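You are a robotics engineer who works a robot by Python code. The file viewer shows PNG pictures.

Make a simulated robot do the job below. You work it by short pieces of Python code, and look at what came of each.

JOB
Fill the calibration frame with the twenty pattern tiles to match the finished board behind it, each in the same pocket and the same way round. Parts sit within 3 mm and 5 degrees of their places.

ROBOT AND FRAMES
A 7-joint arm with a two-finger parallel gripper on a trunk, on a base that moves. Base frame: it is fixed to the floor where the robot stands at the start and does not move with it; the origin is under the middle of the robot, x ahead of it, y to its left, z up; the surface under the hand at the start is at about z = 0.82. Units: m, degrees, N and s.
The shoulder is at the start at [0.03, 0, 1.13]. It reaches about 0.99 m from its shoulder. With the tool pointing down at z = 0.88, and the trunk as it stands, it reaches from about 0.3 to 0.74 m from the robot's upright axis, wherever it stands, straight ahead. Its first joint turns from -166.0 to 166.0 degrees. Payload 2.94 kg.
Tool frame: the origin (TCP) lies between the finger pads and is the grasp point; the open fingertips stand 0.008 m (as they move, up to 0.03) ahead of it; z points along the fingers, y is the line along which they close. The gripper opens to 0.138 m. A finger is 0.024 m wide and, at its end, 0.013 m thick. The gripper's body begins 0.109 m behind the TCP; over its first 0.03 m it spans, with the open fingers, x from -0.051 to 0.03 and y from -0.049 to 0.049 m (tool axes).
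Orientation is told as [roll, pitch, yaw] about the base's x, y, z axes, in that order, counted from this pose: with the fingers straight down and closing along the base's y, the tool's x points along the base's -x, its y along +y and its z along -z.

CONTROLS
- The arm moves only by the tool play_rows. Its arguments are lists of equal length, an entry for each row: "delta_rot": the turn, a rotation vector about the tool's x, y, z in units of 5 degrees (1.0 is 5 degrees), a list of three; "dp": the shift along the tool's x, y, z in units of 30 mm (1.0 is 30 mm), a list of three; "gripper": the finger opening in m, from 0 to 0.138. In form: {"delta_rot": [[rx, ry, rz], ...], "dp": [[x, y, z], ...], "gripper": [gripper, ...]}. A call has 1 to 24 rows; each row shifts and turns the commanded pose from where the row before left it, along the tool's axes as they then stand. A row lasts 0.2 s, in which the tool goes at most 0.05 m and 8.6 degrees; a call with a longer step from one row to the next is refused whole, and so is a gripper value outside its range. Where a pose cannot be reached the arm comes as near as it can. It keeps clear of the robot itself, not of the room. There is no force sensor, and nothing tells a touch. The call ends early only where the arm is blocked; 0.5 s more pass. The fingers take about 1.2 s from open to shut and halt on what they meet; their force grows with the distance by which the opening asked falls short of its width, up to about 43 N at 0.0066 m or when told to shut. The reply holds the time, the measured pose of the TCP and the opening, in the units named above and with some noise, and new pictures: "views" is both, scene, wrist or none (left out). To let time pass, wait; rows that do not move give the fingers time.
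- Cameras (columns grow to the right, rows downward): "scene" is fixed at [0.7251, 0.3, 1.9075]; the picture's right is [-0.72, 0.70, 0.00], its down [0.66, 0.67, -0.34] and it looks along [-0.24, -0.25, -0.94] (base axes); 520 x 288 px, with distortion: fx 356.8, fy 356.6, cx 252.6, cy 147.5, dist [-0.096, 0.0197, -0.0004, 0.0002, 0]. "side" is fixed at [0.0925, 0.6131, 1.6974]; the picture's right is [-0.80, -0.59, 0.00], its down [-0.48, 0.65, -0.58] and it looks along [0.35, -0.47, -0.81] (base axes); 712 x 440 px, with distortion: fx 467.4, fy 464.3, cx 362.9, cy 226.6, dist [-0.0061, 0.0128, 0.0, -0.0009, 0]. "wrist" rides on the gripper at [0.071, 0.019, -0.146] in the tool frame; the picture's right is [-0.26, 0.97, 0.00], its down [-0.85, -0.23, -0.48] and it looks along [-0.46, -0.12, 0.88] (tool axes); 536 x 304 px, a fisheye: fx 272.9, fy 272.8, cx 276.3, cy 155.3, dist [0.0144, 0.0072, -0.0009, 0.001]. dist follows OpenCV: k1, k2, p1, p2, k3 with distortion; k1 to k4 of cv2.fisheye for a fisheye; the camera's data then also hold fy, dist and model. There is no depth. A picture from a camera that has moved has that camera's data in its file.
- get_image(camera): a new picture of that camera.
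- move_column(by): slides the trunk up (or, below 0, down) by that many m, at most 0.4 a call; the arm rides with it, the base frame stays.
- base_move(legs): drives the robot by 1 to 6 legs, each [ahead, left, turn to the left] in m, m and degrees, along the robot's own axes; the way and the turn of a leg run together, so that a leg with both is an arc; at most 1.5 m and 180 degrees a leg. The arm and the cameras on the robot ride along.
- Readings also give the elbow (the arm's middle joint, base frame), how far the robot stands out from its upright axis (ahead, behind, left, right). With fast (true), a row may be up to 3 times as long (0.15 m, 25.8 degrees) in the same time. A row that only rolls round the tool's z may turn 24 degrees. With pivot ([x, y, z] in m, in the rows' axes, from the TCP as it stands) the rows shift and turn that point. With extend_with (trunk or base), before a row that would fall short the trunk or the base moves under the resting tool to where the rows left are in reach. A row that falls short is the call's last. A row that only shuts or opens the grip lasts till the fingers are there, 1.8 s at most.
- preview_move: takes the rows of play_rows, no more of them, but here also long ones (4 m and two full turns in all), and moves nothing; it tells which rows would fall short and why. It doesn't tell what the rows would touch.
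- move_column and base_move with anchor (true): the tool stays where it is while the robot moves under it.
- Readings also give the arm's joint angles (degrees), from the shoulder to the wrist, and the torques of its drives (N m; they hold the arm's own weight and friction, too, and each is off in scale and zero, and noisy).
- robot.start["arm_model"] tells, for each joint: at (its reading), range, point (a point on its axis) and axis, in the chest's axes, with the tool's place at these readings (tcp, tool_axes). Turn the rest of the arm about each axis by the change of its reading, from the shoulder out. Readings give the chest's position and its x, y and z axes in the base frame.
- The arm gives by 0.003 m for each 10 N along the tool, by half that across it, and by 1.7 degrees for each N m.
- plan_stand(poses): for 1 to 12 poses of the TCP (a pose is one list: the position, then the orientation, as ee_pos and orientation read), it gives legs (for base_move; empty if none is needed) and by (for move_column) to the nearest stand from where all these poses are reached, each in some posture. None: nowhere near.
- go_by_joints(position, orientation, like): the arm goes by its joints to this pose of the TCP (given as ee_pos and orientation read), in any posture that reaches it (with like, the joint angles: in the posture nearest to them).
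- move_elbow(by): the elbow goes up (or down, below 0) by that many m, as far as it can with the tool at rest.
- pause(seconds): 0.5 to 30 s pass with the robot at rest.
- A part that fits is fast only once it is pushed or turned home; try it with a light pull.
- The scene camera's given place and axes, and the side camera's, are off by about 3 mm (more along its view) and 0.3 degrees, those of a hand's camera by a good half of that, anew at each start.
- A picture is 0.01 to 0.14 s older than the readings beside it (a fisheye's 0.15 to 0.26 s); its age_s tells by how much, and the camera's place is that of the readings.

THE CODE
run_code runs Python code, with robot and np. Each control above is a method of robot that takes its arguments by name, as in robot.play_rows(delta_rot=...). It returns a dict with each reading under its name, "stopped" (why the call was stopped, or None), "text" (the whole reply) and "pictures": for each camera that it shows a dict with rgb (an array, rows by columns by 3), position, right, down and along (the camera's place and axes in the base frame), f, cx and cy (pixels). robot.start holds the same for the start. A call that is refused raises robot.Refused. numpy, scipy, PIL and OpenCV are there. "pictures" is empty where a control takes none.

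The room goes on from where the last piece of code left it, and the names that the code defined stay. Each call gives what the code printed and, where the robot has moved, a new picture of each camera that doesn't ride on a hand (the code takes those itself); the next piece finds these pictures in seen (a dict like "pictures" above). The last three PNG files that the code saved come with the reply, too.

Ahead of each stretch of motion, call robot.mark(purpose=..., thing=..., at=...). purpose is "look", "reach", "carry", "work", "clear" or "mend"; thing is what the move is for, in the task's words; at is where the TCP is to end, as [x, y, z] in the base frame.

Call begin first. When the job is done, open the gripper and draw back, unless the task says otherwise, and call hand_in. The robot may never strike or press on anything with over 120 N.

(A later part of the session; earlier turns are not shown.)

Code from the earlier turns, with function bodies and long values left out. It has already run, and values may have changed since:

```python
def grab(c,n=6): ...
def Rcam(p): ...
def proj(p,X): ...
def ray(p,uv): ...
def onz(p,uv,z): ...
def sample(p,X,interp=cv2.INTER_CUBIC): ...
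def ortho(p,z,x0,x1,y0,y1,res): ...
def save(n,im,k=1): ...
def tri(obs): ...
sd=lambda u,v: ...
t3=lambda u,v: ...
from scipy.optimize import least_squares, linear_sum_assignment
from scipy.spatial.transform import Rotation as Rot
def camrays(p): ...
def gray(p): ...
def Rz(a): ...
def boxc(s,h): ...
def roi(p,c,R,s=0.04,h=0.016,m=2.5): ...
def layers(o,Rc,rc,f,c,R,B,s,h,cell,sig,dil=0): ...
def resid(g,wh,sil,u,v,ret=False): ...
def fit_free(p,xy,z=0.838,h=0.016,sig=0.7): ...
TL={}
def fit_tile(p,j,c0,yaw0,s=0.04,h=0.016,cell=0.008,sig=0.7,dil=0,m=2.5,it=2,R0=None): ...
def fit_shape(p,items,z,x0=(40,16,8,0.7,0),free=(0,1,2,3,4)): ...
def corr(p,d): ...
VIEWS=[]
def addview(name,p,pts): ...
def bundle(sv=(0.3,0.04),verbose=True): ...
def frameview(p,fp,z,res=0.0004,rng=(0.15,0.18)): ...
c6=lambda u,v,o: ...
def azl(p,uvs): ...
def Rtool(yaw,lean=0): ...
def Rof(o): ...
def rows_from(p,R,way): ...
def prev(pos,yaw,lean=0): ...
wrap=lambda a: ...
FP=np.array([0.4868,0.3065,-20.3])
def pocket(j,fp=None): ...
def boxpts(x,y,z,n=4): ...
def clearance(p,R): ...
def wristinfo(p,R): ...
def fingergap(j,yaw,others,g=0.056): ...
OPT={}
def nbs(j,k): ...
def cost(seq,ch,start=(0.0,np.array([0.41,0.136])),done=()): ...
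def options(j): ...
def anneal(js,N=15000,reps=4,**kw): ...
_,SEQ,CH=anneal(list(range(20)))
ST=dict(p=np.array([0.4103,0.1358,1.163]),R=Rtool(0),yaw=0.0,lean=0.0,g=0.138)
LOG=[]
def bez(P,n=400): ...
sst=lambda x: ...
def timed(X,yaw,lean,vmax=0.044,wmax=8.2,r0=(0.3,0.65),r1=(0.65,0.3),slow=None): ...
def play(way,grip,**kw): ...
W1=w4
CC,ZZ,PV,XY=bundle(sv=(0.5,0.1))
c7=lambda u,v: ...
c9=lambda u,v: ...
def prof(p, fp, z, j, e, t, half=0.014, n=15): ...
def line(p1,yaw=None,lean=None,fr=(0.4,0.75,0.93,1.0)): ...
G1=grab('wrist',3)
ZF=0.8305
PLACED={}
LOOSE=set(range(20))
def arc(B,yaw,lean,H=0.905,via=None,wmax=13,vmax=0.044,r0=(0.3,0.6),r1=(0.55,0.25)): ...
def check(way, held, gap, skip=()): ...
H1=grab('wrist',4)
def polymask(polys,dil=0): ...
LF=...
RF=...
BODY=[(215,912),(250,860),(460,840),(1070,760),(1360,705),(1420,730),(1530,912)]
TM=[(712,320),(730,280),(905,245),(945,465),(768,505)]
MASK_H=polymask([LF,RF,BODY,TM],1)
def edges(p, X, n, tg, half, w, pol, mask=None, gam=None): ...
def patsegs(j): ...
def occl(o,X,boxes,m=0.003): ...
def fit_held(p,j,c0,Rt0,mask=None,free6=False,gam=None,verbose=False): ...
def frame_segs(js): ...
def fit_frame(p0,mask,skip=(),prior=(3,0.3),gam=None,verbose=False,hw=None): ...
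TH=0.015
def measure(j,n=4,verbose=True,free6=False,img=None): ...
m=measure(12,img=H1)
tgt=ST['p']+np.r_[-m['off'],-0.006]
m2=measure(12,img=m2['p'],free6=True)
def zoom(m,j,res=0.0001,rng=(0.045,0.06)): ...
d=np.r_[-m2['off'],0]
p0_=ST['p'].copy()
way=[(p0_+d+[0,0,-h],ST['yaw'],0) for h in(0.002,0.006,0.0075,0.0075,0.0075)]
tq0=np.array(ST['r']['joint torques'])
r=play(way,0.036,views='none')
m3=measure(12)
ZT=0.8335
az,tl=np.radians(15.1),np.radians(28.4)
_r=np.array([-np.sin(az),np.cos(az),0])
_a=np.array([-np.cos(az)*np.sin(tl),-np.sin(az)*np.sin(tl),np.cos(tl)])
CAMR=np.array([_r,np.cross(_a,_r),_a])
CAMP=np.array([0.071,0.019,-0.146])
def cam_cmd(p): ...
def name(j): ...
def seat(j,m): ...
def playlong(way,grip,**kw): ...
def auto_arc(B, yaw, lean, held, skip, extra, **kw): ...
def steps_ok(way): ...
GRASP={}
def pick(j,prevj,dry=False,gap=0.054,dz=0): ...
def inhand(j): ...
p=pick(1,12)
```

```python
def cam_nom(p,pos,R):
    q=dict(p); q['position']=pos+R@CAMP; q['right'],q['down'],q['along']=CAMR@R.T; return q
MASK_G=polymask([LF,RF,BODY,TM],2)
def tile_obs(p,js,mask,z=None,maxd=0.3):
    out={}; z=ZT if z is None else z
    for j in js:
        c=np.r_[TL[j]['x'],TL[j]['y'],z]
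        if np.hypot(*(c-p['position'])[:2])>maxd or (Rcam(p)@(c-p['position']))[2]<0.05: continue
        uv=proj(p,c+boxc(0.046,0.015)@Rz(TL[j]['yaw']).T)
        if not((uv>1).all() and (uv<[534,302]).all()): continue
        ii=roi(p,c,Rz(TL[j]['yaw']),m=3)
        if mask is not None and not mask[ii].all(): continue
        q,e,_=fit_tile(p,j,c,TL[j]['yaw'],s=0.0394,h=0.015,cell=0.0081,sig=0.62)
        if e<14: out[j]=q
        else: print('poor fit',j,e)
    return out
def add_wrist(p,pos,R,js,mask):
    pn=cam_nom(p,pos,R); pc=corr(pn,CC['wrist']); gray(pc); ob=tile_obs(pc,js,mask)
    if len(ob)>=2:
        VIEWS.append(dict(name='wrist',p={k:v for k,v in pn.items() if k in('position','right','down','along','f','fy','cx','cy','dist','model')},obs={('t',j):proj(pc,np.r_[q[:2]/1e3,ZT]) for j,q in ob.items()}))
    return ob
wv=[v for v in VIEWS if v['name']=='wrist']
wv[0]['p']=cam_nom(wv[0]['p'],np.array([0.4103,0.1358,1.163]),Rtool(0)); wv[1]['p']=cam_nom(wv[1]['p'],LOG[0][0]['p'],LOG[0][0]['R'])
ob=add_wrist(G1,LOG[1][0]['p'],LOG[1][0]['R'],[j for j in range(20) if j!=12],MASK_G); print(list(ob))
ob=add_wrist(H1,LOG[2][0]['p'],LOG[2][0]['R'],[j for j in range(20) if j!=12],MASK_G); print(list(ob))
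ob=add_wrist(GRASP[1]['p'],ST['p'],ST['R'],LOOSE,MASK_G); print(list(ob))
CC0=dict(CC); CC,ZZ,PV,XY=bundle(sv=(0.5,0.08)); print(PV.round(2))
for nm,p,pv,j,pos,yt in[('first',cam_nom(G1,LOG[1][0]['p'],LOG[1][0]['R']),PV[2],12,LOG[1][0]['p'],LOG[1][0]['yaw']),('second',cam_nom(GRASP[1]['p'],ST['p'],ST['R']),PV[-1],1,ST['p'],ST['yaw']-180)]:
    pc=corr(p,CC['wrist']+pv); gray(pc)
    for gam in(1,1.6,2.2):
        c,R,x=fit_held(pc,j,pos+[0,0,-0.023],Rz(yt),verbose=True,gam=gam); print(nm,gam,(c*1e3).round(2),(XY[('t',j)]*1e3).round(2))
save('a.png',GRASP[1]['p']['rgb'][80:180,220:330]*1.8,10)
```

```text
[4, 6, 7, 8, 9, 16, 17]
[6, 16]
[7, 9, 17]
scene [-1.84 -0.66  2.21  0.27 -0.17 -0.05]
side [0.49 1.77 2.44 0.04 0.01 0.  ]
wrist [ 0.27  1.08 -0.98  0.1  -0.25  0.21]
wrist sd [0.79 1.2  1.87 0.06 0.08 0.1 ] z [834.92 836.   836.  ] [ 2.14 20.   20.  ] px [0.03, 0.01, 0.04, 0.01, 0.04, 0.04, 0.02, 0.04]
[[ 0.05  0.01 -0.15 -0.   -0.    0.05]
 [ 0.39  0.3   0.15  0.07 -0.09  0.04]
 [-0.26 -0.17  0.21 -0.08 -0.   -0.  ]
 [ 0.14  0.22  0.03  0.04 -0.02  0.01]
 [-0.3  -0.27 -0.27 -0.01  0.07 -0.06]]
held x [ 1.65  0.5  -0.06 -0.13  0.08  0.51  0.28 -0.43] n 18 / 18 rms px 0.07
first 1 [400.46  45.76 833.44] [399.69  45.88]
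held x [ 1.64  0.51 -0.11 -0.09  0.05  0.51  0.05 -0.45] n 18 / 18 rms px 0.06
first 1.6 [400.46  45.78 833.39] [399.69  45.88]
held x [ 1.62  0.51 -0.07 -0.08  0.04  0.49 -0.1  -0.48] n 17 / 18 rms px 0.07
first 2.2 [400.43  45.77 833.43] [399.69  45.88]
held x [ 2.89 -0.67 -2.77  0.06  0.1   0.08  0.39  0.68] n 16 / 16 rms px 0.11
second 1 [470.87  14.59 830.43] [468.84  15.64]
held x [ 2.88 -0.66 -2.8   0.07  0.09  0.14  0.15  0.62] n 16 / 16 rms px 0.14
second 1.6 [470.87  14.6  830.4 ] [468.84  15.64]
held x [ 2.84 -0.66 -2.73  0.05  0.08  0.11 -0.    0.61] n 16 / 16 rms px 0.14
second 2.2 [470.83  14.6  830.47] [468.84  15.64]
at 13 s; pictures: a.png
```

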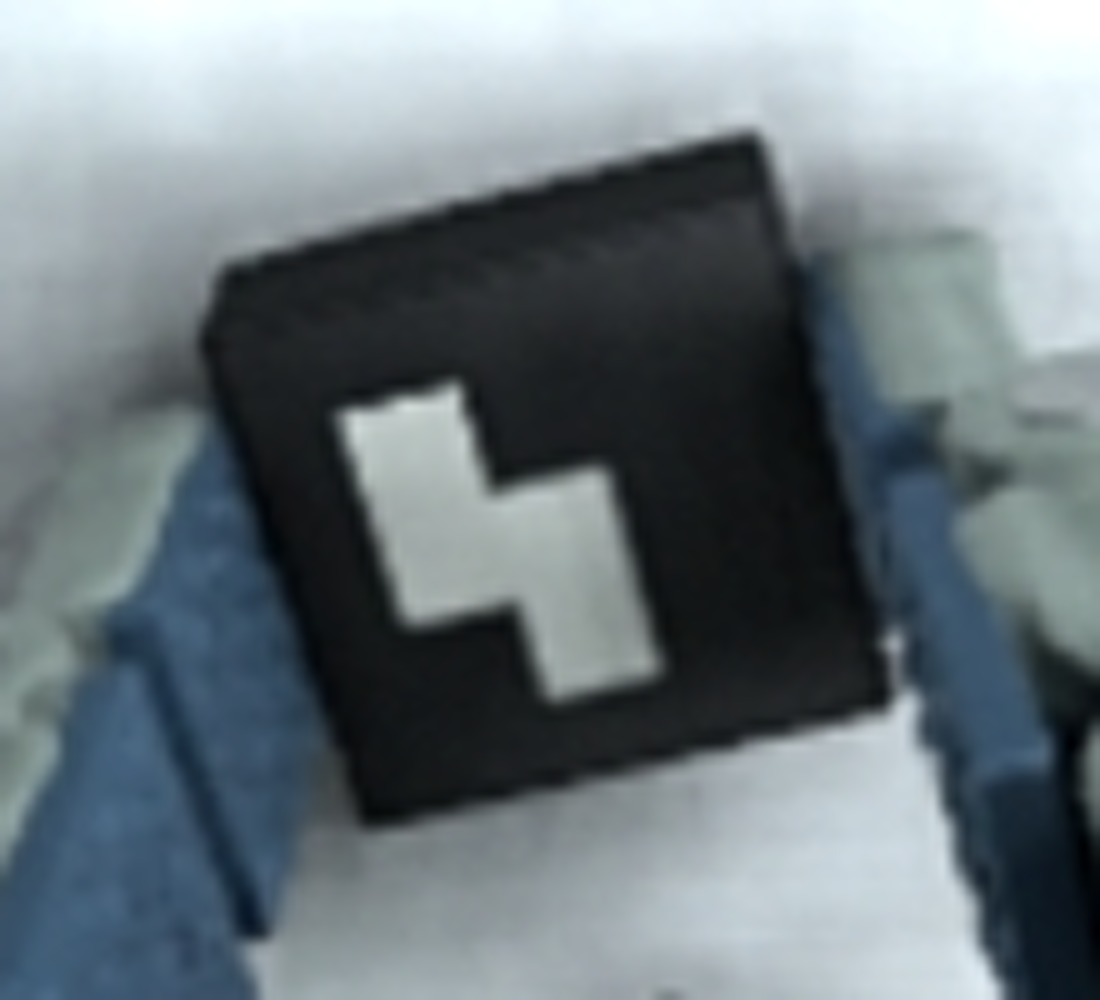

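```python
def tilesegs(j,cam):
    X,n=patsegs(j); typ=[0]*len(X); half=[0.0022]*len(X); X=list(X); n=list(n)
    for e in np.array([[1.,0,0],[0,1,0],[-1,0,0],[0,-1,0]]):
        l=np.cross([0,0,1.],e); d=cam@e-0.02
        for s in(-.011,0,.011):
            if d<-0.002: X.append(e*0.02+l*s); n.append(e); typ.append(1); half.append(.004)
            elif d>0.002: X.append(e*0.02+l*s-[0,0,TH]); n.append(e); typ.append(2); half.append(.004)
    return np.array(X),np.array(n),np.array(typ),np.array(half)
wv=[v for v in VIEWS if v['name']=='wrist']
for j in LOOSE: TL[j]['x'],TL[j]['y']=XY[('t',j)]
for gam in(1.0,1.6):
    data=[]
    for img,n_ in[(W1,1),(G1,2),(GRASP[1]['p'],4)]:
        pc=corr(wv[n_]['p'],CC['wrist']+PV[n_]); pc['rgb']=img['rgb']; gray(pc)
        for (_,j) in wv[n_]['obs']:
            c=np.r_[XY[('t',j)],ZZ[0]]
            if np.hypot(*(c-pc['position'])[:2])>0.2: continue
            q,_,_=fit_tile(pc,j,c,TL[j]['yaw'],s=0.0394,h=0.015,cell=0.0081,sig=0.62); c[:2]=q[:2]/1e3; R=Rz(q[2])
            X,n,typ,half=tilesegs(j,(pc['position']-c)@R); tg=np.cross([0,0,1.],n)
            t,ct,ok,px=edges(pc,c+X@R.T,n@R.T,tg@R.T,half,2,np.ones(len(X)),gam=gam)
            d=(c+X@R.T-pc['position'])@R; tn=(d*n).sum(1)/-d[:,2]
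            data.append((X[ok],n[ok],typ[ok],t[ok],px[ok],tn[ok]))
    A=[];b=[]
    for i,(X,n,typ,t,px,tn) in enumerate(data):
        a=np.zeros((len(X),6+3*len(data))); 
        a[:,0]=(typ==0)*(X*n).sum(1)/0.008; a[:,1]=(typ>0)*0.5; a[:,2]=(typ==0)*-1e3/px; a[:,3]=(typ>0)*-1e3/px; a[:,4]=(typ==2)*-tn; a[:,5]=(typ==0)*tn
        a[:,6+3*i:8+3*i]=n[:,:2]; a[:,8+3*i]=np.cross(X,n)[:,2]*50
        A.append(a*(px/1e3)[:,None]); b.append(t*px)
    A=np.vstack(A); b=np.concatenate(b); s_=np.linalg.lstsq(A,b,rcond=None)[0]; e=A@s_-b
    print('gam',gam,len(data),'d cell, d size, dil pat px, dil sil px, d height, pat z',s_[:6].round(3),'sd',(np.sqrt(np.diag(np.linalg.inv(A.T@A)))[:6]*e.std()).round(3),'rms',e.std().round(3))
# the two held tiles, residuals per edge at the known height
for nm,p,pv,j,pos,yt in[('first',cam_nom(G1,LOG[1][0]['p'],LOG[1][0]['R']),PV[2],12,LOG[1][0]['p'],LOG[1][0]['yaw']),('second',cam_nom(GRASP[1]['p'],ST['p'],ST['R']),PV[-1],1,ST['p'],ST['yaw']-180)]:
    pc=corr(p,CC['wrist']+pv); gray(pc); c,R,x=fit_held(pc,j,pos+[0,0,-0.023],Rz(yt)); d=c-pc['position']; c=pc['position']+d*(ZZ[0]-pc['position'][2])/d[2]
    X,n,typ,half=tilesegs(j,(pc['position']-c)@R); t,ct,ok,px=edges(pc,c+X@R.T,n@R.T,np.cross([0,0,1.],n)@R.T,half,2,np.ones(len(X)))
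    print(nm,(c*1e3).round(2))
    for i in range(len(X)): print('  ',typ[i],(X[i,:2]*1e3).round(0),n[i,:2],'%.2f'%(t[i]*1e3),int(ct[i]),ok[i])
```

```text
gam 1.0 10 d cell, d size, dil pat px, dil sil px, d height, pat z [-0.034 -0.251  0.18   0.217 -0.94   0.837] sd [0.012 0.15  0.014 0.1   0.144 0.069] rms 0.103
gam 1.6 10 d cell, d size, dil pat px, dil sil px, d height, pat z [-0.031 -0.36  -0.054 -0.03  -0.919  0.858] sd [0.012 0.145 0.014 0.096 0.139 0.066] rms 0.099
first [399.84  45.51 834.92]
   0 [4. 8.] [-1. -0.] -0.06 22 True
   0 [0. 4.] [-0.  1.] -0.09 21 True
   0 [ 0. 12.] [-0. -1.] 0.04 14 True
   0 [ 4. -8.] [-1. -0.] 0.04 24 True
   0 [  0. -12.] [-0.  1.] 0.07 18 True
   0 [ 0. -4.] [-0. -1.] -0.00 20 True
   0 [-12.   8.] [ 1. -0.] 0.11 27 True
   0 [-8. 12.] [-0. -1.] 0.01 18 True
   0 [-12.   0.] [ 1. -0.] 0.10 24 True
   0 [-4.  0.] [-1. -0.] -0.02 18 True
   0 [-12.  -8.] [ 1. -0.] 0.08 27 True
   0 [ -8. -12.] [-0.  1.] 0.06 19 True
   1 [ 20. -11.] [1. 0.] -0.23 33 True
   1 [20.  0.] [1. 0.] -0.21 35 True
   1 [20. 11.] [1. 0.] -0.30 41 True
   2 [-20.  11.] [-1.  0.] -0.26 14 True
   2 [-20.   0.] [-1.  0.] -0.33 14 True
   2 [-20. -11.] [-1.  0.] -0.33 14 True
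   1 [-11. -20.] [ 0. -1.] -0.14 4 True
   1 [  0. -20.] [ 0. -1.] -0.34 3 True
   1 [ 11. -20.] [ 0. -1.] -0.49 11 True
second [468.9   14.87 834.92]
   0 [12.  8.] [-1. -0.] 0.10 37 True
   0 [8. 4.] [-0.  1.] -0.11 31 True
   0 [ 8. 12.] [-0. -1.] 0.20 29 True
   0 [-4.  8.] [ 1. -0.] 0.01 24 True
   0 [ 0. 12.] [-0. -1.] 0.23 23 True
   0 [4. 0.] [-1. -0.] 0.22 26 True
   0 [ 0. -4.] [-0.  1.] 0.03 23 True
   0 [-12.   0.] [ 1. -0.] -0.03 20 True
   0 [-8. -4.] [-0.  1.] 0.00 18 True
   0 [-8.  4.] [-0. -1.] 0.15 22 True
   2 [ 20. -11.] [1. 0.] -0.03 27 True
   2 [20.  0.] [1. 0.] -0.03 24 True
   2 [20. 11.] [1. 0.] 0.02 20 True
   1 [11. 20.] [0. 1.] -0.01 6 True
   1 [ 0. 20.] [0. 1.] -0.25 5 True
   1 [-11.  20.] [0. 1.] -0.36 5 True
   1 [-20.  11.] [-1.  0.] -0.74 13 True
   1 [-20.   0.] [-1.  0.] -0.64 17 True
   1 [-20. -11.] [-1.  0.] -0.67 30 True
at 13 s; pictures: none, as the robot has not moved
```

```python
ZT=0.8349; HS=0.01985; CELL=0.00797
_ps=patsegs
def patsegs2(j):
    X,n=_ps(j); return X*(CELL/0.008),n
def fit_held(p,j,c0,Rt0,sz=2.0,free6=False,gam=None,verbose=False):
    X,n=patsegs2(j); typ=np.zeros(len(X),int); half=np.full(len(X),0.0022)
    cam=(p['position']-c0)@Rt0; ax=int(np.argmax(np.abs(cam[:2]))); e=np.zeros(3); e[ax]=np.sign(cam[ax]); l=np.cross([0,0,1.],e)
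    ex_=[(-e*HS+l*s-[0,0,0.00086],-e,1,.004) for s in(-.011,0,.011)]+[(e*HS+l*s-[0,0,0.01494],e,2,.004) for s in(-.011,0,.011)]
    X=np.vstack([X,[a[0] for a in ex_]]); n=np.vstack([n,[a[1] for a in ex_]]); typ=np.r_[typ,[a[2] for a in ex_]]; half=np.r_[half,[a[3] for a in ex_]]
    tg=np.cross([0,0,1.],n); x=np.zeros(8)
    pose=lambda x:(c0+x[:3]/1e3,Rot.from_rotvec(np.radians(x[3:6])).as_matrix()@Rt0)
    for it,w in enumerate((5,2,1.5)):
        c,R=pose(x); Xw=c+X@R.T; nw=n@R.T
        t,ct,ok,px=edges(p,Xw,nw,tg@R.T,half,w,np.ones(len(X)),gam=gam); ok&=ct>np.where(typ==0,6,4)
        if it==0: ok&=typ<2
        rr=ray(p,proj(p,Xw+t[:,None]*nw))
        def f(x,det=False):
            c,R=pose(x); o_=(p['position']-c)@R; d=rr@R
            Y=o_+d*((X[:,2]-o_[2])/d[:,2])[:,None]
            e_=((Y-X)*n).sum(1)*px+x[6]-np.where(typ==2,x[7],0)
            if det: return e_
            return np.r_[e_[ok]/0.15,x[2]/sz,x[3:5]/(3 if free6 else 0.2),x[6]/0.15,x[7]/0.5]
        x=least_squares(f,x,loss='soft_l1',f_scale=1.5).x
    c,R=pose(x); e_=f(x,True)
    if verbose: print('held x',x.round(2),'n',ok.sum(),'/',len(ok),'rms px %.2f'%e_[ok].std())
    return c,R,x
for nm,p,pv,j,pos,yt in[('first',cam_nom(G1,LOG[1][0]['p'],LOG[1][0]['R']),PV[2],12,LOG[1][0]['p'],LOG[1][0]['yaw']),('second',cam_nom(GRASP[1]['p'],ST['p'],ST['R']),PV[-1],1,ST['p'],ST['yaw']-180)]:
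    pc=corr(p,CC['wrist']+pv); gray(pc)
    c,R,x=fit_held(pc,j,np.r_[pos[:2],ZT],Rz(yt),verbose=True); print(nm,(c*1e3).round(2),(XY[('t',j)]*1e3).round(2))
HW=np.array([-0.40,-0.25,-0.25,-0.25]); TOP=0.0113
def fit_frame(p0,mask,skip=(),prior=(3,0.3),verbose=False,ps=0.25):
    js=[j for j in range(20) if j not in PLACED and j not in skip]
    boxes={k:(np.r_[pocket(k),ZF+TOP],FP[2],0.012) for k in PLACED}; o=p0['position']
    if js:
        X,n,J,E=frame_segs(js); tg=np.cross([0,0,1.],n); d=X-o; tn=(d*n).sum(1)/-d[:,2]; typ=np.where(tn>0.22,0,1)+2*(E%2); bx=list(boxes.values())
        vis_=~occl(o,X,bx)&~occl(o,X+tg*.005,bx)&~occl(o,X-tg*.005,bx)&(np.hypot(d[:,0],d[:,1])<0.24); half=np.full(len(X),0.005); own=np.full(len(X),-1)
    else: X=np.zeros((0,3)); n=X.copy(); typ=np.zeros(0,int); vis_=np.zeros(0,bool); half=np.zeros(0); own=np.zeros(0,int)
    ks=[k for k in PLACED if k not in skip and np.hypot(*(pocket(k)-o[:2]))<0.24]
    for i,k in enumerate(ks):
        a,b=patsegs2(k); R=Rz(FP[2]+PLACED[k]['dy']); a=a@R.T+np.r_[pocket(k)+PLACED[k]['off'],ZF+TOP]
        X=np.vstack([X,a]); n=np.vstack([n,b@R.T]); typ=np.r_[typ,[4]*len(a)]; vis_=np.r_[vis_,np.ones(len(a),bool)]; half=np.r_[half,[0.0022]*len(a)]; own=np.r_[own,[i]*len(a)]
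    tg=np.cross([0,0,1.],n); x=np.zeros(12+3*len(ks)); ctr=np.array([np.r_[pocket(k),0] for k in ks]+[np.zeros(3)])
    lev=np.cross((X-ctr[own])*[1,1,0],n)[:,2]
    for it,w in enumerate((4,2,1.5)):
        p=corr(p0,x[:6]); t,ct,ok,px=edges(p,X,n,tg,half,w,np.ones(len(X)),mask); ok&=vis_&(ct>np.where(typ==4,10,3))&((typ<4)|(px>650))
        for k_ in p:
            if k_.startswith('sp'): p0[k_]=p[k_]
        rc=ray(p,proj(p,X+t[:,None]*n))@Rcam(p).T
        def f(x,det=False):
            q=corr(p0,x[:6]); d=rc@Rcam(q); Y=q['position']+d*((X[:,2]+(typ==4)*x[11]/1e3-q['position'][2])/d[:,2])[:,None]
            T=np.vstack([x[12:].reshape(-1,3),np.zeros(3)])[own]
            e_=(((Y-X)*n).sum(1)-x[6+typ]/1e3-(T[:,:2]*n[:,:2]).sum(1)/1e3-np.radians(T[:,2])*lev)*px
            if det: return e_
            return np.r_[e_[ok]/0.15,x[:3]/prior[0],x[3:6]/prior[1],(x[6:10]-HW)/0.08,x[10]/0.1,x[11]/ps,(x[12:].reshape(-1,3)/[0.2,0.2,0.5]).ravel()]
        r_=least_squares(f,x,loss='soft_l1',f_scale=1.5); x=r_.x
    e_=f(x,True)
    if verbose: print('frame x',x[:12].round(2),'n,rms',[(int((ok&(typ==k)).sum()),round(float(e_[ok&(typ==k)].std()),2)) for k in range(5) if (ok&(typ==k)).any()])
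    tl={k:(x[12+3*i:15+3*i],int((ok&(own==i)).sum())) for i,k in enumerate(ks)}
    return corr(p0,x[:6]),x,dict(X=X,n=n,ok=ok,e=e_,typ=typ,tl=tl)
def inhand(j,img=None):
    o=OPT[j][CH[j]]; p=cam_cmd(grab('wrist',3) if img is None else img); yt=ST['yaw']-90*o['k']
    c0=ST['p']+ST['R'][:,2]*0.0295; c0[2]=ZT
    c,R,x=fit_held(p,j,c0,Rz(yt),sz=0.5,verbose=True)
    GRASP[j]=dict(p=p,t=ST['R'].T@(c-ST['p']),c=c,pos=ST['p'].copy(),R=ST['R'].copy(),dy=x[5],cc=Rcam(p)@(c-p['position']),Rc=Rcam(p)@R)
    print('tile in tool mm',(GRASP[j]['t']*1e3).round(2),'top z %.1f'%(c[2]*1e3),'vs map',((c[:2]-[TL[j]['x'],TL[j]['y']])*1e3).round(1),'in cam',(GRASP[j]['cc']*1e3).round(2))
    LOOSE.discard(j); return p
def measure(j,n=3,verbose=True,free6=False,img=None,ps=0.25,sz=0.3):
    p=grab('wrist',n) if img is None else img; pc=cam_cmd(p)
    pf,x,D=fit_frame(pc,MASK_H,skip=(j,),prior=(2,0.2),verbose=verbose,ps=ps)
    c0=pf['position']+Rcam(pf).T@GRASP[j]['cc']; Rt0=Rcam(pf).T@GRASP[j]['Rc']
    c,Rt_,xh=fit_held(pf,j,c0,Rt0,sz=sz,verbose=verbose,free6=free6)
    cb=c-Rt_[:,2]*0.008
    off=(cb[:2]-pocket(j))*1e3; dy=wrap(np.degrees(np.arctan2(Rt_[1,0],Rt_[0,0]))-FP[2])
    ff=(cb-(ST['p']+ST['R']@GRASP[j]['t']-[0,0,0.008]))*1e3
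    print('OFFSET frame',(off@Rz(FP[2])[:2,:2]).round(2),'yaw %.2f'%dy,'TOP above rim %.2f'%((c[2]-ZF)*1e3),'tilt',np.degrees(Rt_[:2,2]).round(2),'| seen - commanded',ff.round(2))
    return dict(p=p,pf=pf,off=off/1e3,dy=dy,top=c[2]-ZF,c=c,R=Rt_,D=D,ff=ff,xh=xh,x=x)
# re-evaluate the first tile with the new model
keep=dict(ST); PL0=PLACED.pop(12)
ST.update(LOG[1][0]); inhand(12,G1)
for L_,m_ in[(LOG[2],m),(LOG[3],m2),(LOG[4],m3)]:
    ST.update(L_[0]); mm=measure(12,img=m_['p'])
seat(12,mm); ST.update(keep); inhand(1,GRASP[1]['p']); print(ST['p'],ST['yaw'])
```

```text
held x [ 0.69  0.14  1.04  0.07 -0.07  0.54 -0.08 -0.28] n 18 / 18 rms px 0.08
first [399.5   45.4  835.94] [399.69  45.88]
held x [ 1.38 -0.37 -0.96  0.01  0.05 -0.01 -0.02  0.46] n 16 / 16 rms px 0.07
second [469.37  14.89 833.94] [468.84  15.64]
held x [ 1.02  0.56  0.99  0.12 -0.15  0.53 -0.06 -0.18] n 18 / 18 rms px 0.09
tile in tool mm [-1.15 -0.2  20.61] top z 835.9 vs map [1.  0.1] in cam [ -0.74 -14.98 183.02]
frame x [-1.8  -1.75  0.86  0.23 -0.03  0.09 -0.42 -0.25 -0.29 -0.23  0.    0.  ] n,rms [(22, 0.05), (49, 0.09), (35, 0.09), (42, 0.14)]
held x [-0.04  0.02  0.07 -0.04 -0.08 -0.03 -0.07 -0.29] n 16 / 18 rms px 0.08
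OFFSET frame [ 0.28 -1.76] yaw 0.60 TOP above rim 24.67 tilt [-0.44  0.25] | seen - commanded [-1.35 -1.16 -1.22]
frame x [-1.4  -1.7   1.01  0.17 -0.02 -0.05 -0.41 -0.26 -0.18 -0.28  0.    0.  ] n,rms [(22, 0.06), (48, 0.08), (44, 0.12), (33, 0.13)]
held x [-0.08  0.05  0.16 -0.03 -0.05 -0.04 -0.08  1.42] n 17 / 18 rms px 0.08
OFFSET frame [-0.7   0.65] yaw 0.16 TOP above rim 18.58 tilt [-0.4   0.17] | seen - commanded [-1.21 -0.76 -1.31]
frame x [-2.18 -1.13 -0.14  0.13 -0.01 -0.11 -0.37 -0.27 -0.19 -0.28  0.    0.  ] n,rms [(20, 0.07), (52, 0.08), (44, 0.11), (33, 0.13)]
held x [-0.03  0.02  0.06 -0.05 -0.1  -0.07 -0.07 -1.23] n 18 / 18 rms px 0.08
OFFSET frame [-0.94 -0.48] yaw 0.08 TOP above rim 12.19 tilt [-0.42  0.14] | seen - commanded [-1.76 -1.32 -0.2 ]
held x [ 1.56  0.12 -0.49  0.    0.11  0.07 -0.03  0.3 ] n 16 / 16 rms px 0.08
tile in tool mm [-1.56 -0.08 21.79] top z 834.4 vs map [1.6 0.1] in cam [ -0.53 -15.22 184.23]
[0.46798806 0.01525981 0.8562    ] 7.228291860962514
at 13 s; pictures: none, as the robot has not moved
```

```python
def inhand(j,img=None):
    o=OPT[j][CH[j]]; p=cam_cmd(grab('wrist',3) if img is None else img); yt=ST['yaw']-90*o['k']
    c0=ST['p']+ST['R'][:,2]*0.0295; c0[2]=ZT
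    c,R,x=fit_held(p,j,c0,Rz(yt),sz=0.1,verbose=True)
    GRASP[j]=dict(p=p,t=ST['R'].T@(c-ST['p']),c=c,pos=ST['p'].copy(),R=ST['R'].copy(),dy=x[5],cc=Rcam(p)@(c-p['position']),Rc=Rcam(p)@R)
    print('tile in tool mm',(GRASP[j]['t']*1e3).round(2),'top z %.1f'%(c[2]*1e3),'vs map',((c[:2]-[TL[j]['x'],TL[j]['y']])*1e3).round(1),'in cam',(GRASP[j]['cc']*1e3).round(2))
    LOOSE.discard(j); return p
keep=dict(ST); PLACED.pop(12)
ST.update(LOG[1][0]); inhand(12,G1); HOV=[]
for L_,m_ in[(LOG[2],m),(LOG[3],m2),(LOG[4],m3)]:
    ST.update(L_[0]); mm=measure(12,img=m_['p'],sz=0.1,verbose=False)
    if m_ is m2: HOV.append(dict(j=12,yaw=ST['yaw'],ff=mm['ff'],dyaw=mm['dy']-(ST['yaw']-FP[2])-GRASP[12]['dy']))
seat(12,mm); SEAT={12:mm}; ST.update(keep); inhand(1,GRASP[1]['p'])
def ffwd(j,yaw):
    def row(j,yaw):
        d=(pocket(j)-FP[:2])/0.1; R=Rz(yaw)[:2,:2]
        return np.c_[np.eye(2),R,[-d[1],d[0]]],np.r_[1,d,np.cos(np.radians(yaw)),np.sin(np.radians(yaw))]
    A=np.vstack([row(h['j'],h['yaw'])[0] for h in HOV]); b=np.concatenate([h['ff'][:2] for h in HOV])
    s=np.linalg.solve(A.T@A/0.35**2+np.diag(1/np.array([3,3,0.7,0.5,0.3])**2),A.T@b/0.35**2)
    Z=np.array([row(h['j'],h['yaw'])[1] for h in HOV]); sz_=np.linalg.solve(Z.T@Z/0.3**2+np.diag(1/np.array([3,.3,.3,.2,.2])**2),Z.T@np.array([h['ff'][2] for h in HOV])/0.3**2)
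    a,z=row(j,yaw); return np.r_[a@s,z@sz_]/1e3,float(np.mean([h['dyaw'] for h in HOV]))
HOVER=0.0195
def carry(j,dry=False,**kw):
    o=OPT[j][CH[j]]; ff,dyaw=ffwd(j,o['yq']); yq=o['yq']-GRASP[j]['dy']-dyaw; R=Rtool(yq,o['lean'])
    B=np.r_[pocket(j),ZF+HOVER]-ff-R@GRASP[j]['t']
    way,c=auto_arc(B,yq,o['lean'],True,(j,),2,H=0.908,r1=(0.7,0.4,0.17)); print('plan',c,'turn/row',np.round(steps_ok(way),1),'ff',(ff*1e3).round(2))
    assert c['tiles']>2 and c['board']>12 and c['wall']>12 and c['j7']<163,c
    if dry: return way
    robot.mark(purpose='carry',thing=name(j),at=(B-[0,0,0.009]).tolist())
    rows=way+[way[-1]]*2
    try: r=playlong(rows,0.036,views='none')
    except robot.Refused as ex_:
        print('refused:',ex_); r=playlong(rows,0.036,views='none',fast=True)
    assert not r['stopped'],r['text']
    m=measure(j,sz=0.1,**kw)
    HOV.append(dict(j=j,yaw=yq,ff=m['ff'],dyaw=m['dy']-(yq-o['yq'])-GRASP[j]['dy'])); return m
m=carry(1,ps=1.0)
print(m['D']['tl'])
save('a.png',m['p']['rgb']*1.3,2); save('b.png',zoom(m,1,0.00015)*1.6)
```

```text
held x [ 1.4   0.71  0.06  0.18 -0.31  0.5  -0.04  0.05] n 18 / 18 rms px 0.13
tile in tool mm [-1.54 -0.31 21.54] top z 835.0 vs map [1.4 0.2] in cam [ -0.76 -15.07 184.03]
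OFFSET frame [ 0.73 -1.88] yaw 0.53 TOP above rim 23.71 tilt [-0.68  0.4 ] | seen - commanded [-1.3  -1.2  -1.25]
OFFSET frame [-0.2   0.51] yaw 0.09 TOP above rim 17.53 tilt [-0.68  0.33] | seen - commanded [-1.12 -0.83 -1.43]
OFFSET frame [-0.49 -0.61] yaw 0.04 TOP above rim 11.24 tilt [-0.67  0.29] | seen - commanded [-1.71 -1.34 -0.22]
held x [ 1.34  0.15 -0.03 -0.01  0.16  0.07 -0.04  0.17] n 16 / 16 rms px 0.10
tile in tool mm [-1.350e+00 -2.000e-02  2.133e+01] top z 834.9 vs map [1.3 0.2] in cam [ -0.52 -15.19 183.72]
plan {'n': 16, 'board': 46, 'wall': 170, 'tiles': np.float64(19.4), 'wmin': np.float64(0.438), 'wmax': np.float64(0.651), 'j7': 129, 'bend': 0} turn/row [12.2  0. ] ff [-1.01 -0.78 -1.4 ]
refused: row 3 steps farther than a row can; nothing moved
t 17.1 n 18 pos [0.5925, 0.3302, 0.8737] err mm [ 1.7 -0.8  1. ] deg [ 0.03  0.09 -0.24] gap 0.0397 J7 -120.1 
frame x [ 3.5  -2.41 -0.73 -0.07  0.46  0.14 -0.38 -0.23 -0.35 -0.14  0.    0.  ] n,rms [(25, 0.06), (30, 0.09), (25, 0.1), (30, 0.15)]
held x [-0.02 -0.01 -0.03 -0.05 -0.13  0.04 -0.05  0.12] n 16 / 16 rms px 0.09
OFFSET frame [ 2.82 -1.47] yaw 0.05 TOP above rim 20.28 tilt [-0.61 -0.23] | seen - commanded [ 1.12 -3.14 -0.61]
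{12: (array([0., 0., 0.]), 0)}
at 17 s; pictures: scene, side, a.png, b.png
```

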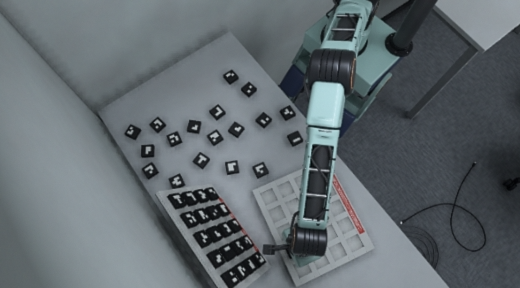

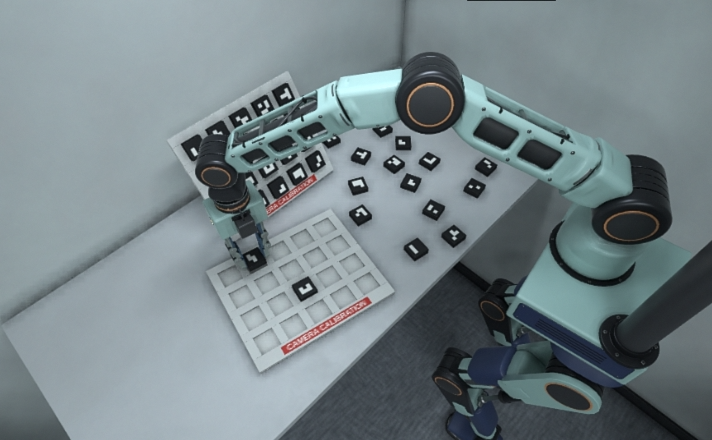

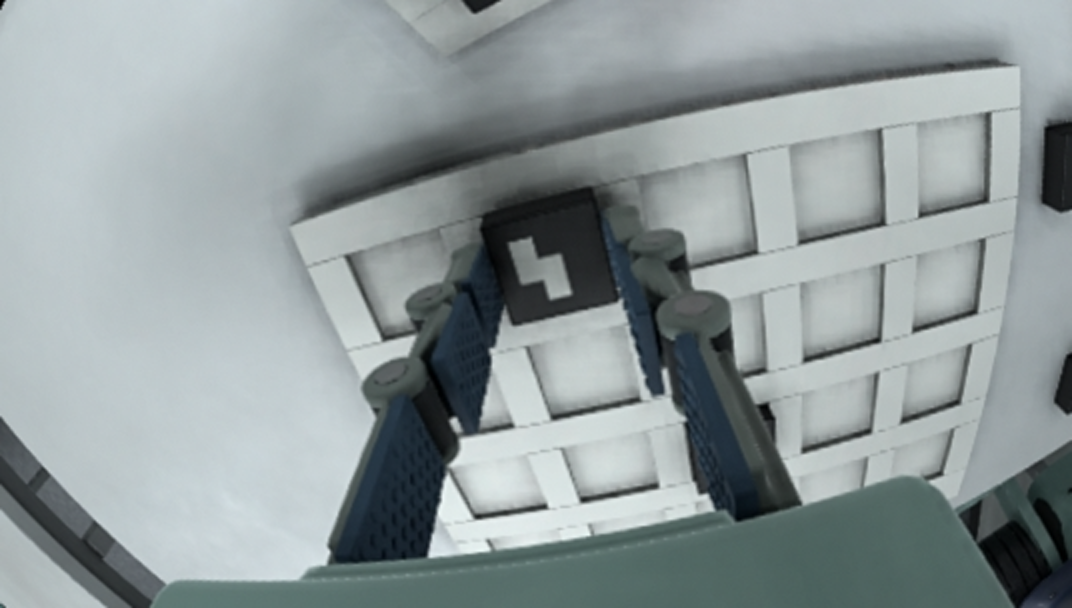

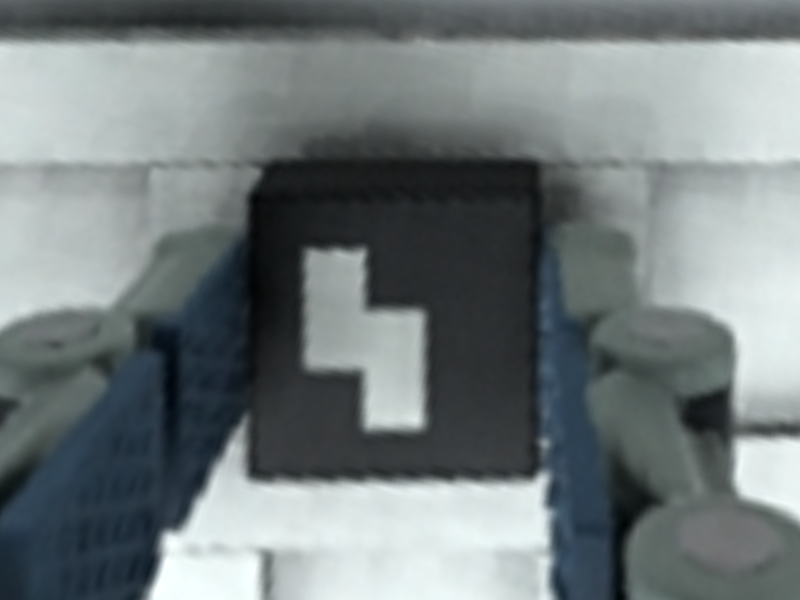

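```python
def playlong(way,grip,**kw):
    assert len(way)<=24
    if steps_ok(way)[0]>8.55: kw['fast']=True
    return play(way,grip,**kw)
def align(j,m,top=0.0172):
    tgt=ST['p']+np.r_[-m['off'],min(0,top-m['top'])]
    r=play(line(tgt,ST['yaw']-m['dy'],fr=(0.7,1,1,1)),0.036,views='none'); return measure(j,sz=0.1,verbose=False)
def insert(j,m,press=0.001):
    d=np.r_[-m['off'],0]; p0_=ST['p'].copy(); y=ST['yaw']-(m['dy'] if abs(m['dy'])>0.15 else 0); D=m['top']-TOP+press
    h1=max(0.0005,m['top']-0.0172)
    way=[(p0_+d+[0,0,-h],y,ST['lean']) for h in(h1,h1+0.003,D,D,D)]
    t0=np.array(ST['r']['joint torques']); r=play(way,0.036,views='none'); print('torque change',(np.array(r['joint torques'])-t0).round(1))
    return measure(j,sz=0.1,verbose=False)
def place(j,m):
    for _ in range(2):
        if np.abs(m['off']).max()>0.0012 or abs(m['dy'])>0.8: m=align(j,m)
    m=insert(j,m); ok=m['top']<0.0123 and np.abs(m['off']).max()<0.0012 and np.abs(m['xh'][:3]).max()<0.6
    print('SEATED' if ok else 'NOT SEATED',m['xh'].round(2))
    if ok: seat(j,m); SEAT[j]=m
    return m,ok
m,ok=place(1,m)
save('b.png',zoom(m,1,0.00015)*1.6)
```

```text
t 18.0 n 4 pos [0.5892, 0.3339, 0.87] err mm [0.5 0.5 0.4] deg [-0.06  0.13 -0.19] gap 0.0397 J7 -119.7 
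OFFSET frame [-0.29  0.02] yaw 0.02 TOP above rim 16.51 tilt [-0.27  0.14] | seen - commanded [ 0.86 -3.02 -1.3 ]
t 19.0 n 5 pos [0.5893, 0.3334, 0.8656] err mm [0.4 0.2 2.2] deg [-0.06  0.13 -0.09] gap 0.0397 J7 -119.7 
torque change [ 0.   0.9  0.3  0.6  0.2 -0.1 -0.1]
OFFSET frame [-0.22  0.2 ] yaw -0.09 TOP above rim 11.80 tilt [-0.3   0.22] | seen - commanded [ 0.72 -2.75  0.2 ]
SEATED [-0.03 -0.01 -0.02 -0.06 -0.14 -0.11 -0.05  0.33]
at 19 s; pictures: scene, side, b.png
```

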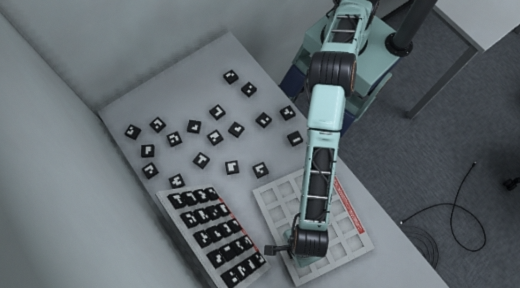

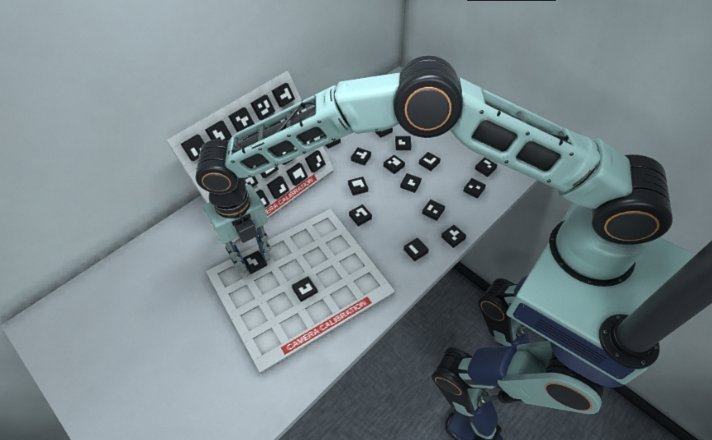

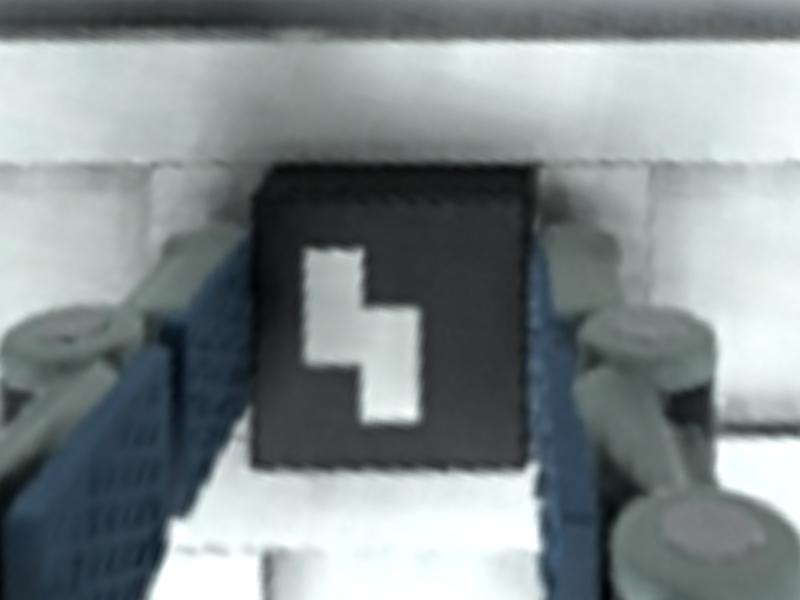

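```python
KEYS=('position','right','down','along','f','fy','cx','cy','dist','model')
def add_frameview(m,pos,R):
    pf=m['pf']; ob={}
    for k in range(20):
        X=np.r_[pocket(k),ZF]; uv=proj(pf,X)
        if np.hypot(*(X-pf['position'])[:2])<0.2 and (uv>5).all() and (uv<[530,270]).all(): ob[('p',k)]=uv
    pn=cam_nom(m['p'],pos,R); VIEWS.append(dict(name='wrist',p={k:pn[k] for k in KEYS},obs=ob))
def hovrec(j,m,st):
    return dict(j=j,yaw=st['yaw'],pos=st['p'].copy(),R=st['R'].copy(),seen=m['c'].copy(),cc=Rcam(m['pf'])@(m['c']-m['pf']['position']),dyaw=m['dy']-wrap(st['yaw']-OPT[j][CH[j]]['yq'])-GRASP[j]['dy'])
def refresh():
    for h in HOV:
        q=corr(cam_nom({},h['pos'],h['R']),CC['wrist']); h['ff']=(h['seen']-q['position']-Rcam(q).T@h['cc'])*1e3
def rebundle():
    global CC,ZZ,PV,XY,ZT
    CC,ZZ,PV,XY=bundle(sv=(0.5,0.12),verbose=False); ZT=ZZ[0]
    for j in LOOSE: TL[j]['x'],TL[j]['y']=XY[('t',j)]
    refresh(); print('wrist',CC['wrist'].round(2),'z',(ZZ[:2]*1e3).round(2))
keep=dict(ST); P_keep=dict(PLACED); PLACED.clear()
ST.update(LOG[3][0]); mA=measure(12,img=m2['p'],sz=0.1,verbose=False); add_frameview(mA,ST['p'],ST['R']); HOV=[hovrec(12,mA,ST)]
PLACED.update(P_keep); ST.update(keep)
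stB=dict(ST); stB['p']=ST['p']+[0,0,0.0015]     # the seated view stood 1.5 mm above its command
add_frameview(m,stB['p'],stB['R']); HOV.append(hovrec(1,m,stB))
old={j:(TL[j]['x'],TL[j]['y']) for j in LOOSE}
rebundle(); print([h['ff'].round(2) for h in HOV]); print({j:((np.array([TL[j]['x'],TL[j]['y']])-old[j])*1e3).round(1).tolist() for j in LOOSE})
print({k[1]:((XY[k]-pocket(k[1]))*1e3).round(1).tolist() for k in XY if k[0]=='p'}); print(PV.round(2))
def carry(j,dry=False,**kw):
    o=OPT[j][CH[j]]; ff,dyaw=ffwd(j,o['yq']); yq=o['yq']-GRASP[j]['dy']-dyaw; R=Rtool(yq,o['lean'])
    B=np.r_[pocket(j),ZF+HOVER]-ff-R@GRASP[j]['t']
    way,c=auto_arc(B,yq,o['lean'],True,(j,),3,H=0.908,r1=(0.7,0.38,0.14)); print('plan',c,'turn/row',np.round(steps_ok(way),1),'ff',(ff*1e3).round(2))
    assert c['tiles']>2 and c['board']>12 and c['wall']>12 and c['j7']<163,c
    if dry: return way
    robot.mark(purpose='carry',thing=name(j),at=(B-[0,0,0.009]).tolist())
    r=playlong(way+[way[-1]]*3,0.036,views='none')
    assert not r['stopped'],r['text']
    m=measure(j,sz=0.1,**kw); HOV.append(hovrec(j,m,ST)); refresh(); m['st']=dict(ST); return m
def pick(j,prevj,dry=False,gap=0.054,dz=0):
    o=OPT[j][CH[j]]; yp=o['yp']+wrap(TL[j]['yaw']-o['yp']+45)%90-45
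    R=Rtool(yp,o['lean']); B=np.r_[TL[j]['x'],TL[j]['y'],0.8267+dz]-R[:,2]*0.0295
    way,c=auto_arc(B,yp,o['lean'],False,(j,prevj),4,r1=(0.7,0.4,0.17)); print('plan',c,'turn/row',np.round(steps_ok(way),1))
    assert c['tiles']>2 and c['board']>12 and c['wall']>12 and c['j7']<163,c
    if dry: return way
    st=(ST['p'].copy(),ST['yaw'],ST['lean']); n=len(way)
    rows=[st]+way+[way[-1]]*3; g=[0.045]*3+[gap]*(n-2)+[gap,0.036,0.036]
    robot.mark(purpose='reach',thing=name(j),at=B.tolist())
    r=playlong(rows,g,views='none')
    assert not r['stopped'],r['text']
    assert 0.0385<r['finger_gap']<0.041,r['finger_gap']
    p=grab('wrist',3); LOOSE.discard(j)
    ob=add_wrist(p,ST['p'],ST['R'],LOOSE,MASK_G)
    for k,q in ob.items():
        if np.hypot(q[0]/1e3-p['position'][0],q[1]/1e3-p['position'][1])<0.2: TL[k]['yaw']+=0.7*wrap(q[2]-TL[k]['yaw'])
    if len(ob)>=2: rebundle(); print('neighbours',list(ob),'view',PV[-1].round(2))
    return inhand(j,p)
p=pick(18,1)
save('a.png',p['rgb']*1.3,2)
```

```text
OFFSET frame [-0.2   0.51] yaw 0.09 TOP above rim 17.53 tilt [-0.68  0.33] | seen - commanded [-1.12 -0.83 -1.43]
wrist [ 0.7   0.87 -1.23  0.1  -0.23  0.17] z [834.97 833.34]
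[array([-1.14, -1.3 , -1.59]), array([ 0.67, -2.21, -1.39])]
{0: [-0.4, 0.3], 2: [-0.4, 0.4], 3: [-0.4, 0.2], 4: [-0.4, 0.2], 5: [-0.4, 0.2], 6: [-0.4, 0.4], 7: [-0.4, 0.3], 8: [-0.4, 0.3], 9: [-0.4, 0.3], 10: [-0.4, 0.2], 11: [-0.5, 0.2], 13: [-0.5, 0.3], 14: [-0.3, 0.2], 15: [-0.5, 0.2], 16: [-0.3, 0.3], 17: [-0.5, 0.2], 18: [-0.3, 0.3], 19: [-0.5, 0.3]}
{0: [-0.4, 1.2], 1: [-0.2, 1.6], 2: [-0.0, 2.1], 3: [0.2, 2.5], 4: [0.4, 3.0], 5: [0.1, 1.1], 6: [0.3, 1.5], 7: [0.4, 1.9], 8: [0.6, 2.3], 9: [0.7, 2.7], 10: [0.6, 1.0], 11: [0.7, 1.3], 12: [0.9, 1.7], 13: [1.0, 2.0], 14: [1.2, 2.4], 15: [1.0, 0.9], 16: [1.1, 1.2], 17: [1.2, 1.5], 18: [1.4, 1.8], 19: [1.5, 2.2]}
[[ 0.03 -0.01 -0.19 -0.    0.01  0.07]
 [ 0.34  0.29  0.15  0.1  -0.12  0.05]
 [-0.23 -0.04  0.25 -0.09 -0.01  0.01]
 [ 0.04  0.13 -0.01  0.05 -0.01  0.01]
 [-0.31 -0.25 -0.21 -0.02  0.1  -0.08]
 [ 0.09 -0.06  0.04  0.05 -0.02  0.01]
 [ 0.09  0.   -0.07 -0.04 -0.03 -0.01]]
plan {'n': 11, 'board': 29, 'wall': 173, 'tiles': np.float64(41.1), 'wmin': np.float64(0.514), 'wmax': np.float64(0.651), 'j7': 143, 'bend': 0} turn/row [1.9 0. ]
t 23.0 n 15 pos [0.5432, 0.0234, 0.8557] err mm [-0.8  1.1 -0.5] deg [-0.19  0.25  0.16] gap 0.0397 J7 -131.6 
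held x [-0.17 -0.31  0.01  0.01 -0.02 -0.36  0.03  0.  ] n 15 / 18 rms px 0.07
tile in tool mm [ 0.03  0.35 21.22] top z 835.0 vs map [-0.2 -0.3] in cam [ -0.91 -16.16 183.2 ]
at 23 s; pictures: scene, side, a.png
```

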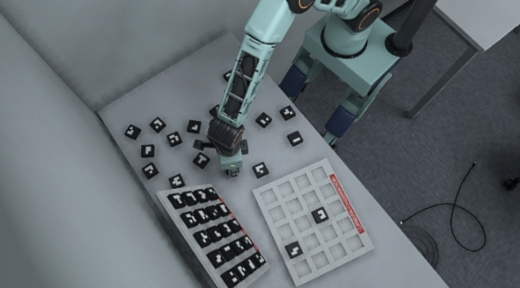

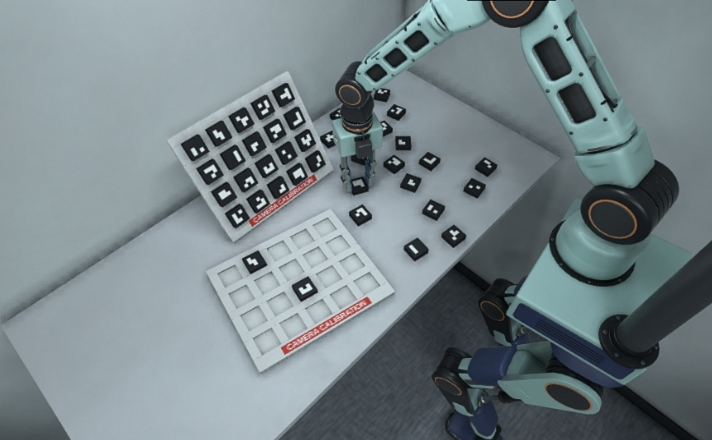

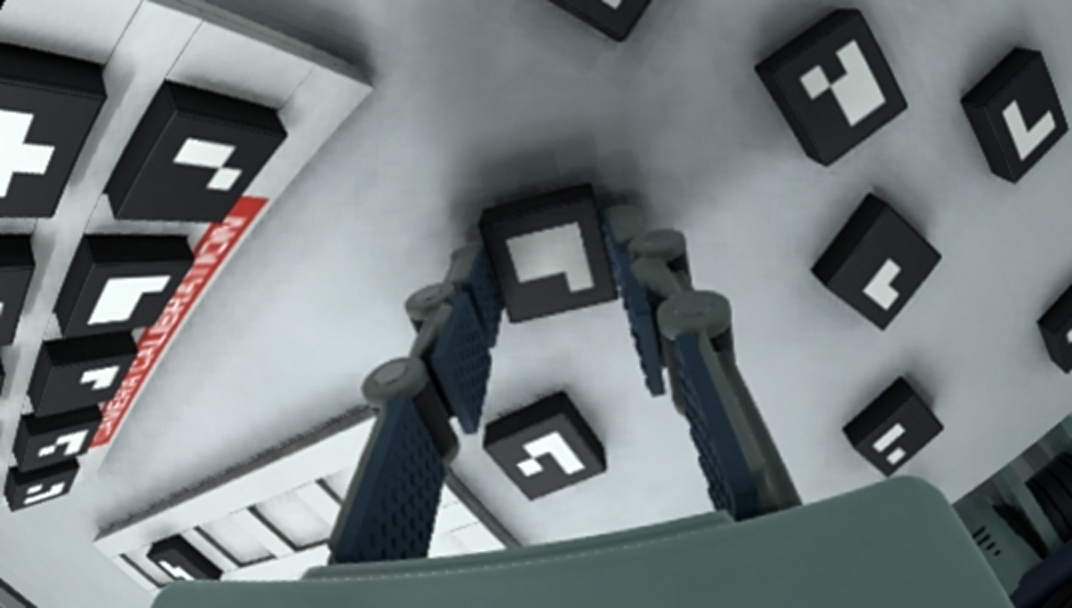

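```python
m=carry(18,ps=1.0); print(m['D']['tl'])
def tile_ray(pf,k,c0):
    # ray to the middle of tile k's pattern
    X,n=patsegs2(k); c=c0.copy(); R=Rz(FP[2]); tg=np.cross([0,0,1.],n)
    for w in(3,1.5):
        t,ct,ok,px=edges(pf,c+X@R.T,n@R.T,tg@R.T,0.0022,w,np.ones(len(X)))
        A=np.c_[n[:,:2],np.cross(X,n)[:,2]][ok]; s=np.linalg.lstsq(A,t[ok],rcond=None)[0]; c=c+R@np.r_[s[:2],0]; R=R@Rz(np.degrees(s[2]))
    return pf,proj(pf,c)
c0=np.r_[pocket(12),ZF+TOP]
X,e=tri([tile_ray(SEAT[12]['pf'],12,c0),tile_ray(m['pf'],12,c0)]); print('tile 12: offset frame',((X[:2]-pocket(12))*1e3@Rz(FP[2])[:2,:2]).round(2),'top',(X[2]-ZF)*1e3,e)
save('a.png',m['p']['rgb']*1.3,2)
```

```text
plan {'n': 11, 'board': 31, 'wall': 181, 'tiles': np.float64(24.2), 'wmin': np.float64(0.453), 'wmax': np.float64(0.514), 'j7': 143, 'bend': 0} turn/row [2. 0.] ff [ 0.54 -2.01 -1.51]
t 25.9 n 14 pos [0.3836, 0.2852, 0.8742] err mm [-1.   0.6  1.5] deg [ 0.15 -0.16  0.31] gap 0.0397 J7 -105.5 
frame x [ 1.62 -0.84  1.1  -0.04  0.14  0.36 -0.45 -0.22 -0.33 -0.21  0.    0.05] n,rms [(11, 0.07), (45, 0.08), (28, 0.06), (26, 0.12), (12, 0.05)]
held x [ 0.01 -0.02 -0.   -0.01 -0.09  0.03  0.05  0.5 ] n 16 / 18 rms px 0.10
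OFFSET frame [-1.11  0.62] yaw 0.41 TOP above rim 19.60 tilt [-0.31 -0.23] | seen - commanded [-0.28 -1.04 -1.41]
{12: (array([-0.1107904 ,  0.01147159, -0.06731476]), 12), 1: (array([0., 0., 0.]), 0)}
tile 12: offset frame [-0.64 -0.6 ] top 11.211431107075342 [2.6113717094736705e-05, 2.6113717094724982e-05]
at 26 s; pictures: scene, side, a.png
```

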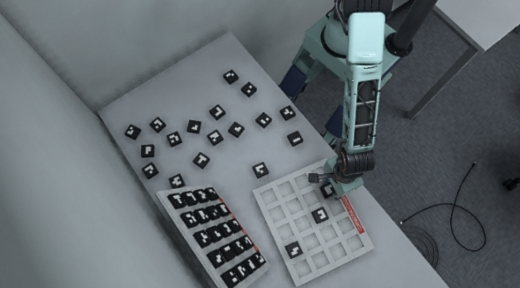

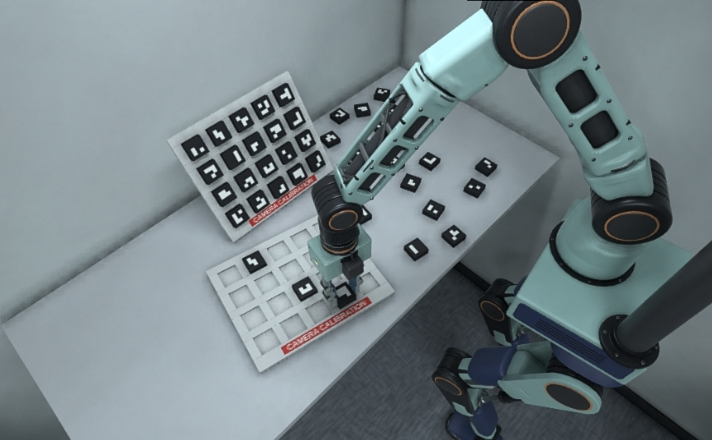

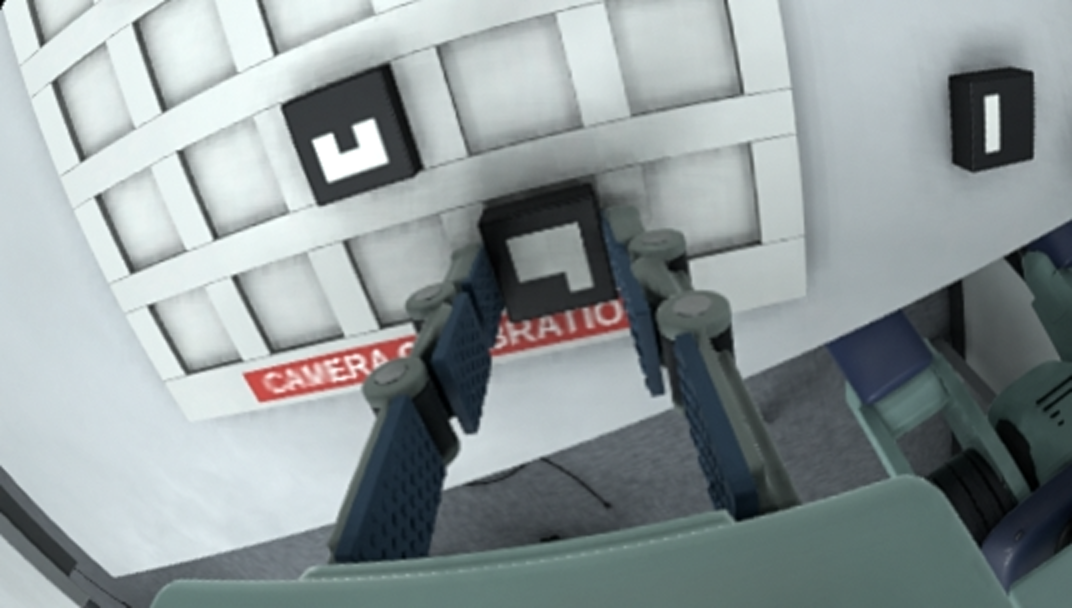

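```python
TOP=0.0112
add_frameview(m,ST['p'],ST['R'])
m,ok=place(18,m)
save('b.png',zoom(m,18,0.00015)*1.6)
```

```text
t 27.0 n 5 pos [0.3848, 0.2845, 0.865] err mm [-0.7  0.8  1.7] deg [ 0.28 -0.1   0.12] gap 0.0397 J7 -104.9 
torque change [ 0.6 -0.2 -0.1  0.4 -0.  -0.   0. ]
OFFSET frame [0.18 0.13] yaw -0.21 TOP above rim 10.82 tilt [-0.33 -0.17] | seen - commanded [-0.07 -0.99 -0.78]
SEATED [ 0.02 -0.01 -0.02 -0.04 -0.15 -0.09  0.07 -0.45]
at 27 s; pictures: scene, side, b.png
```

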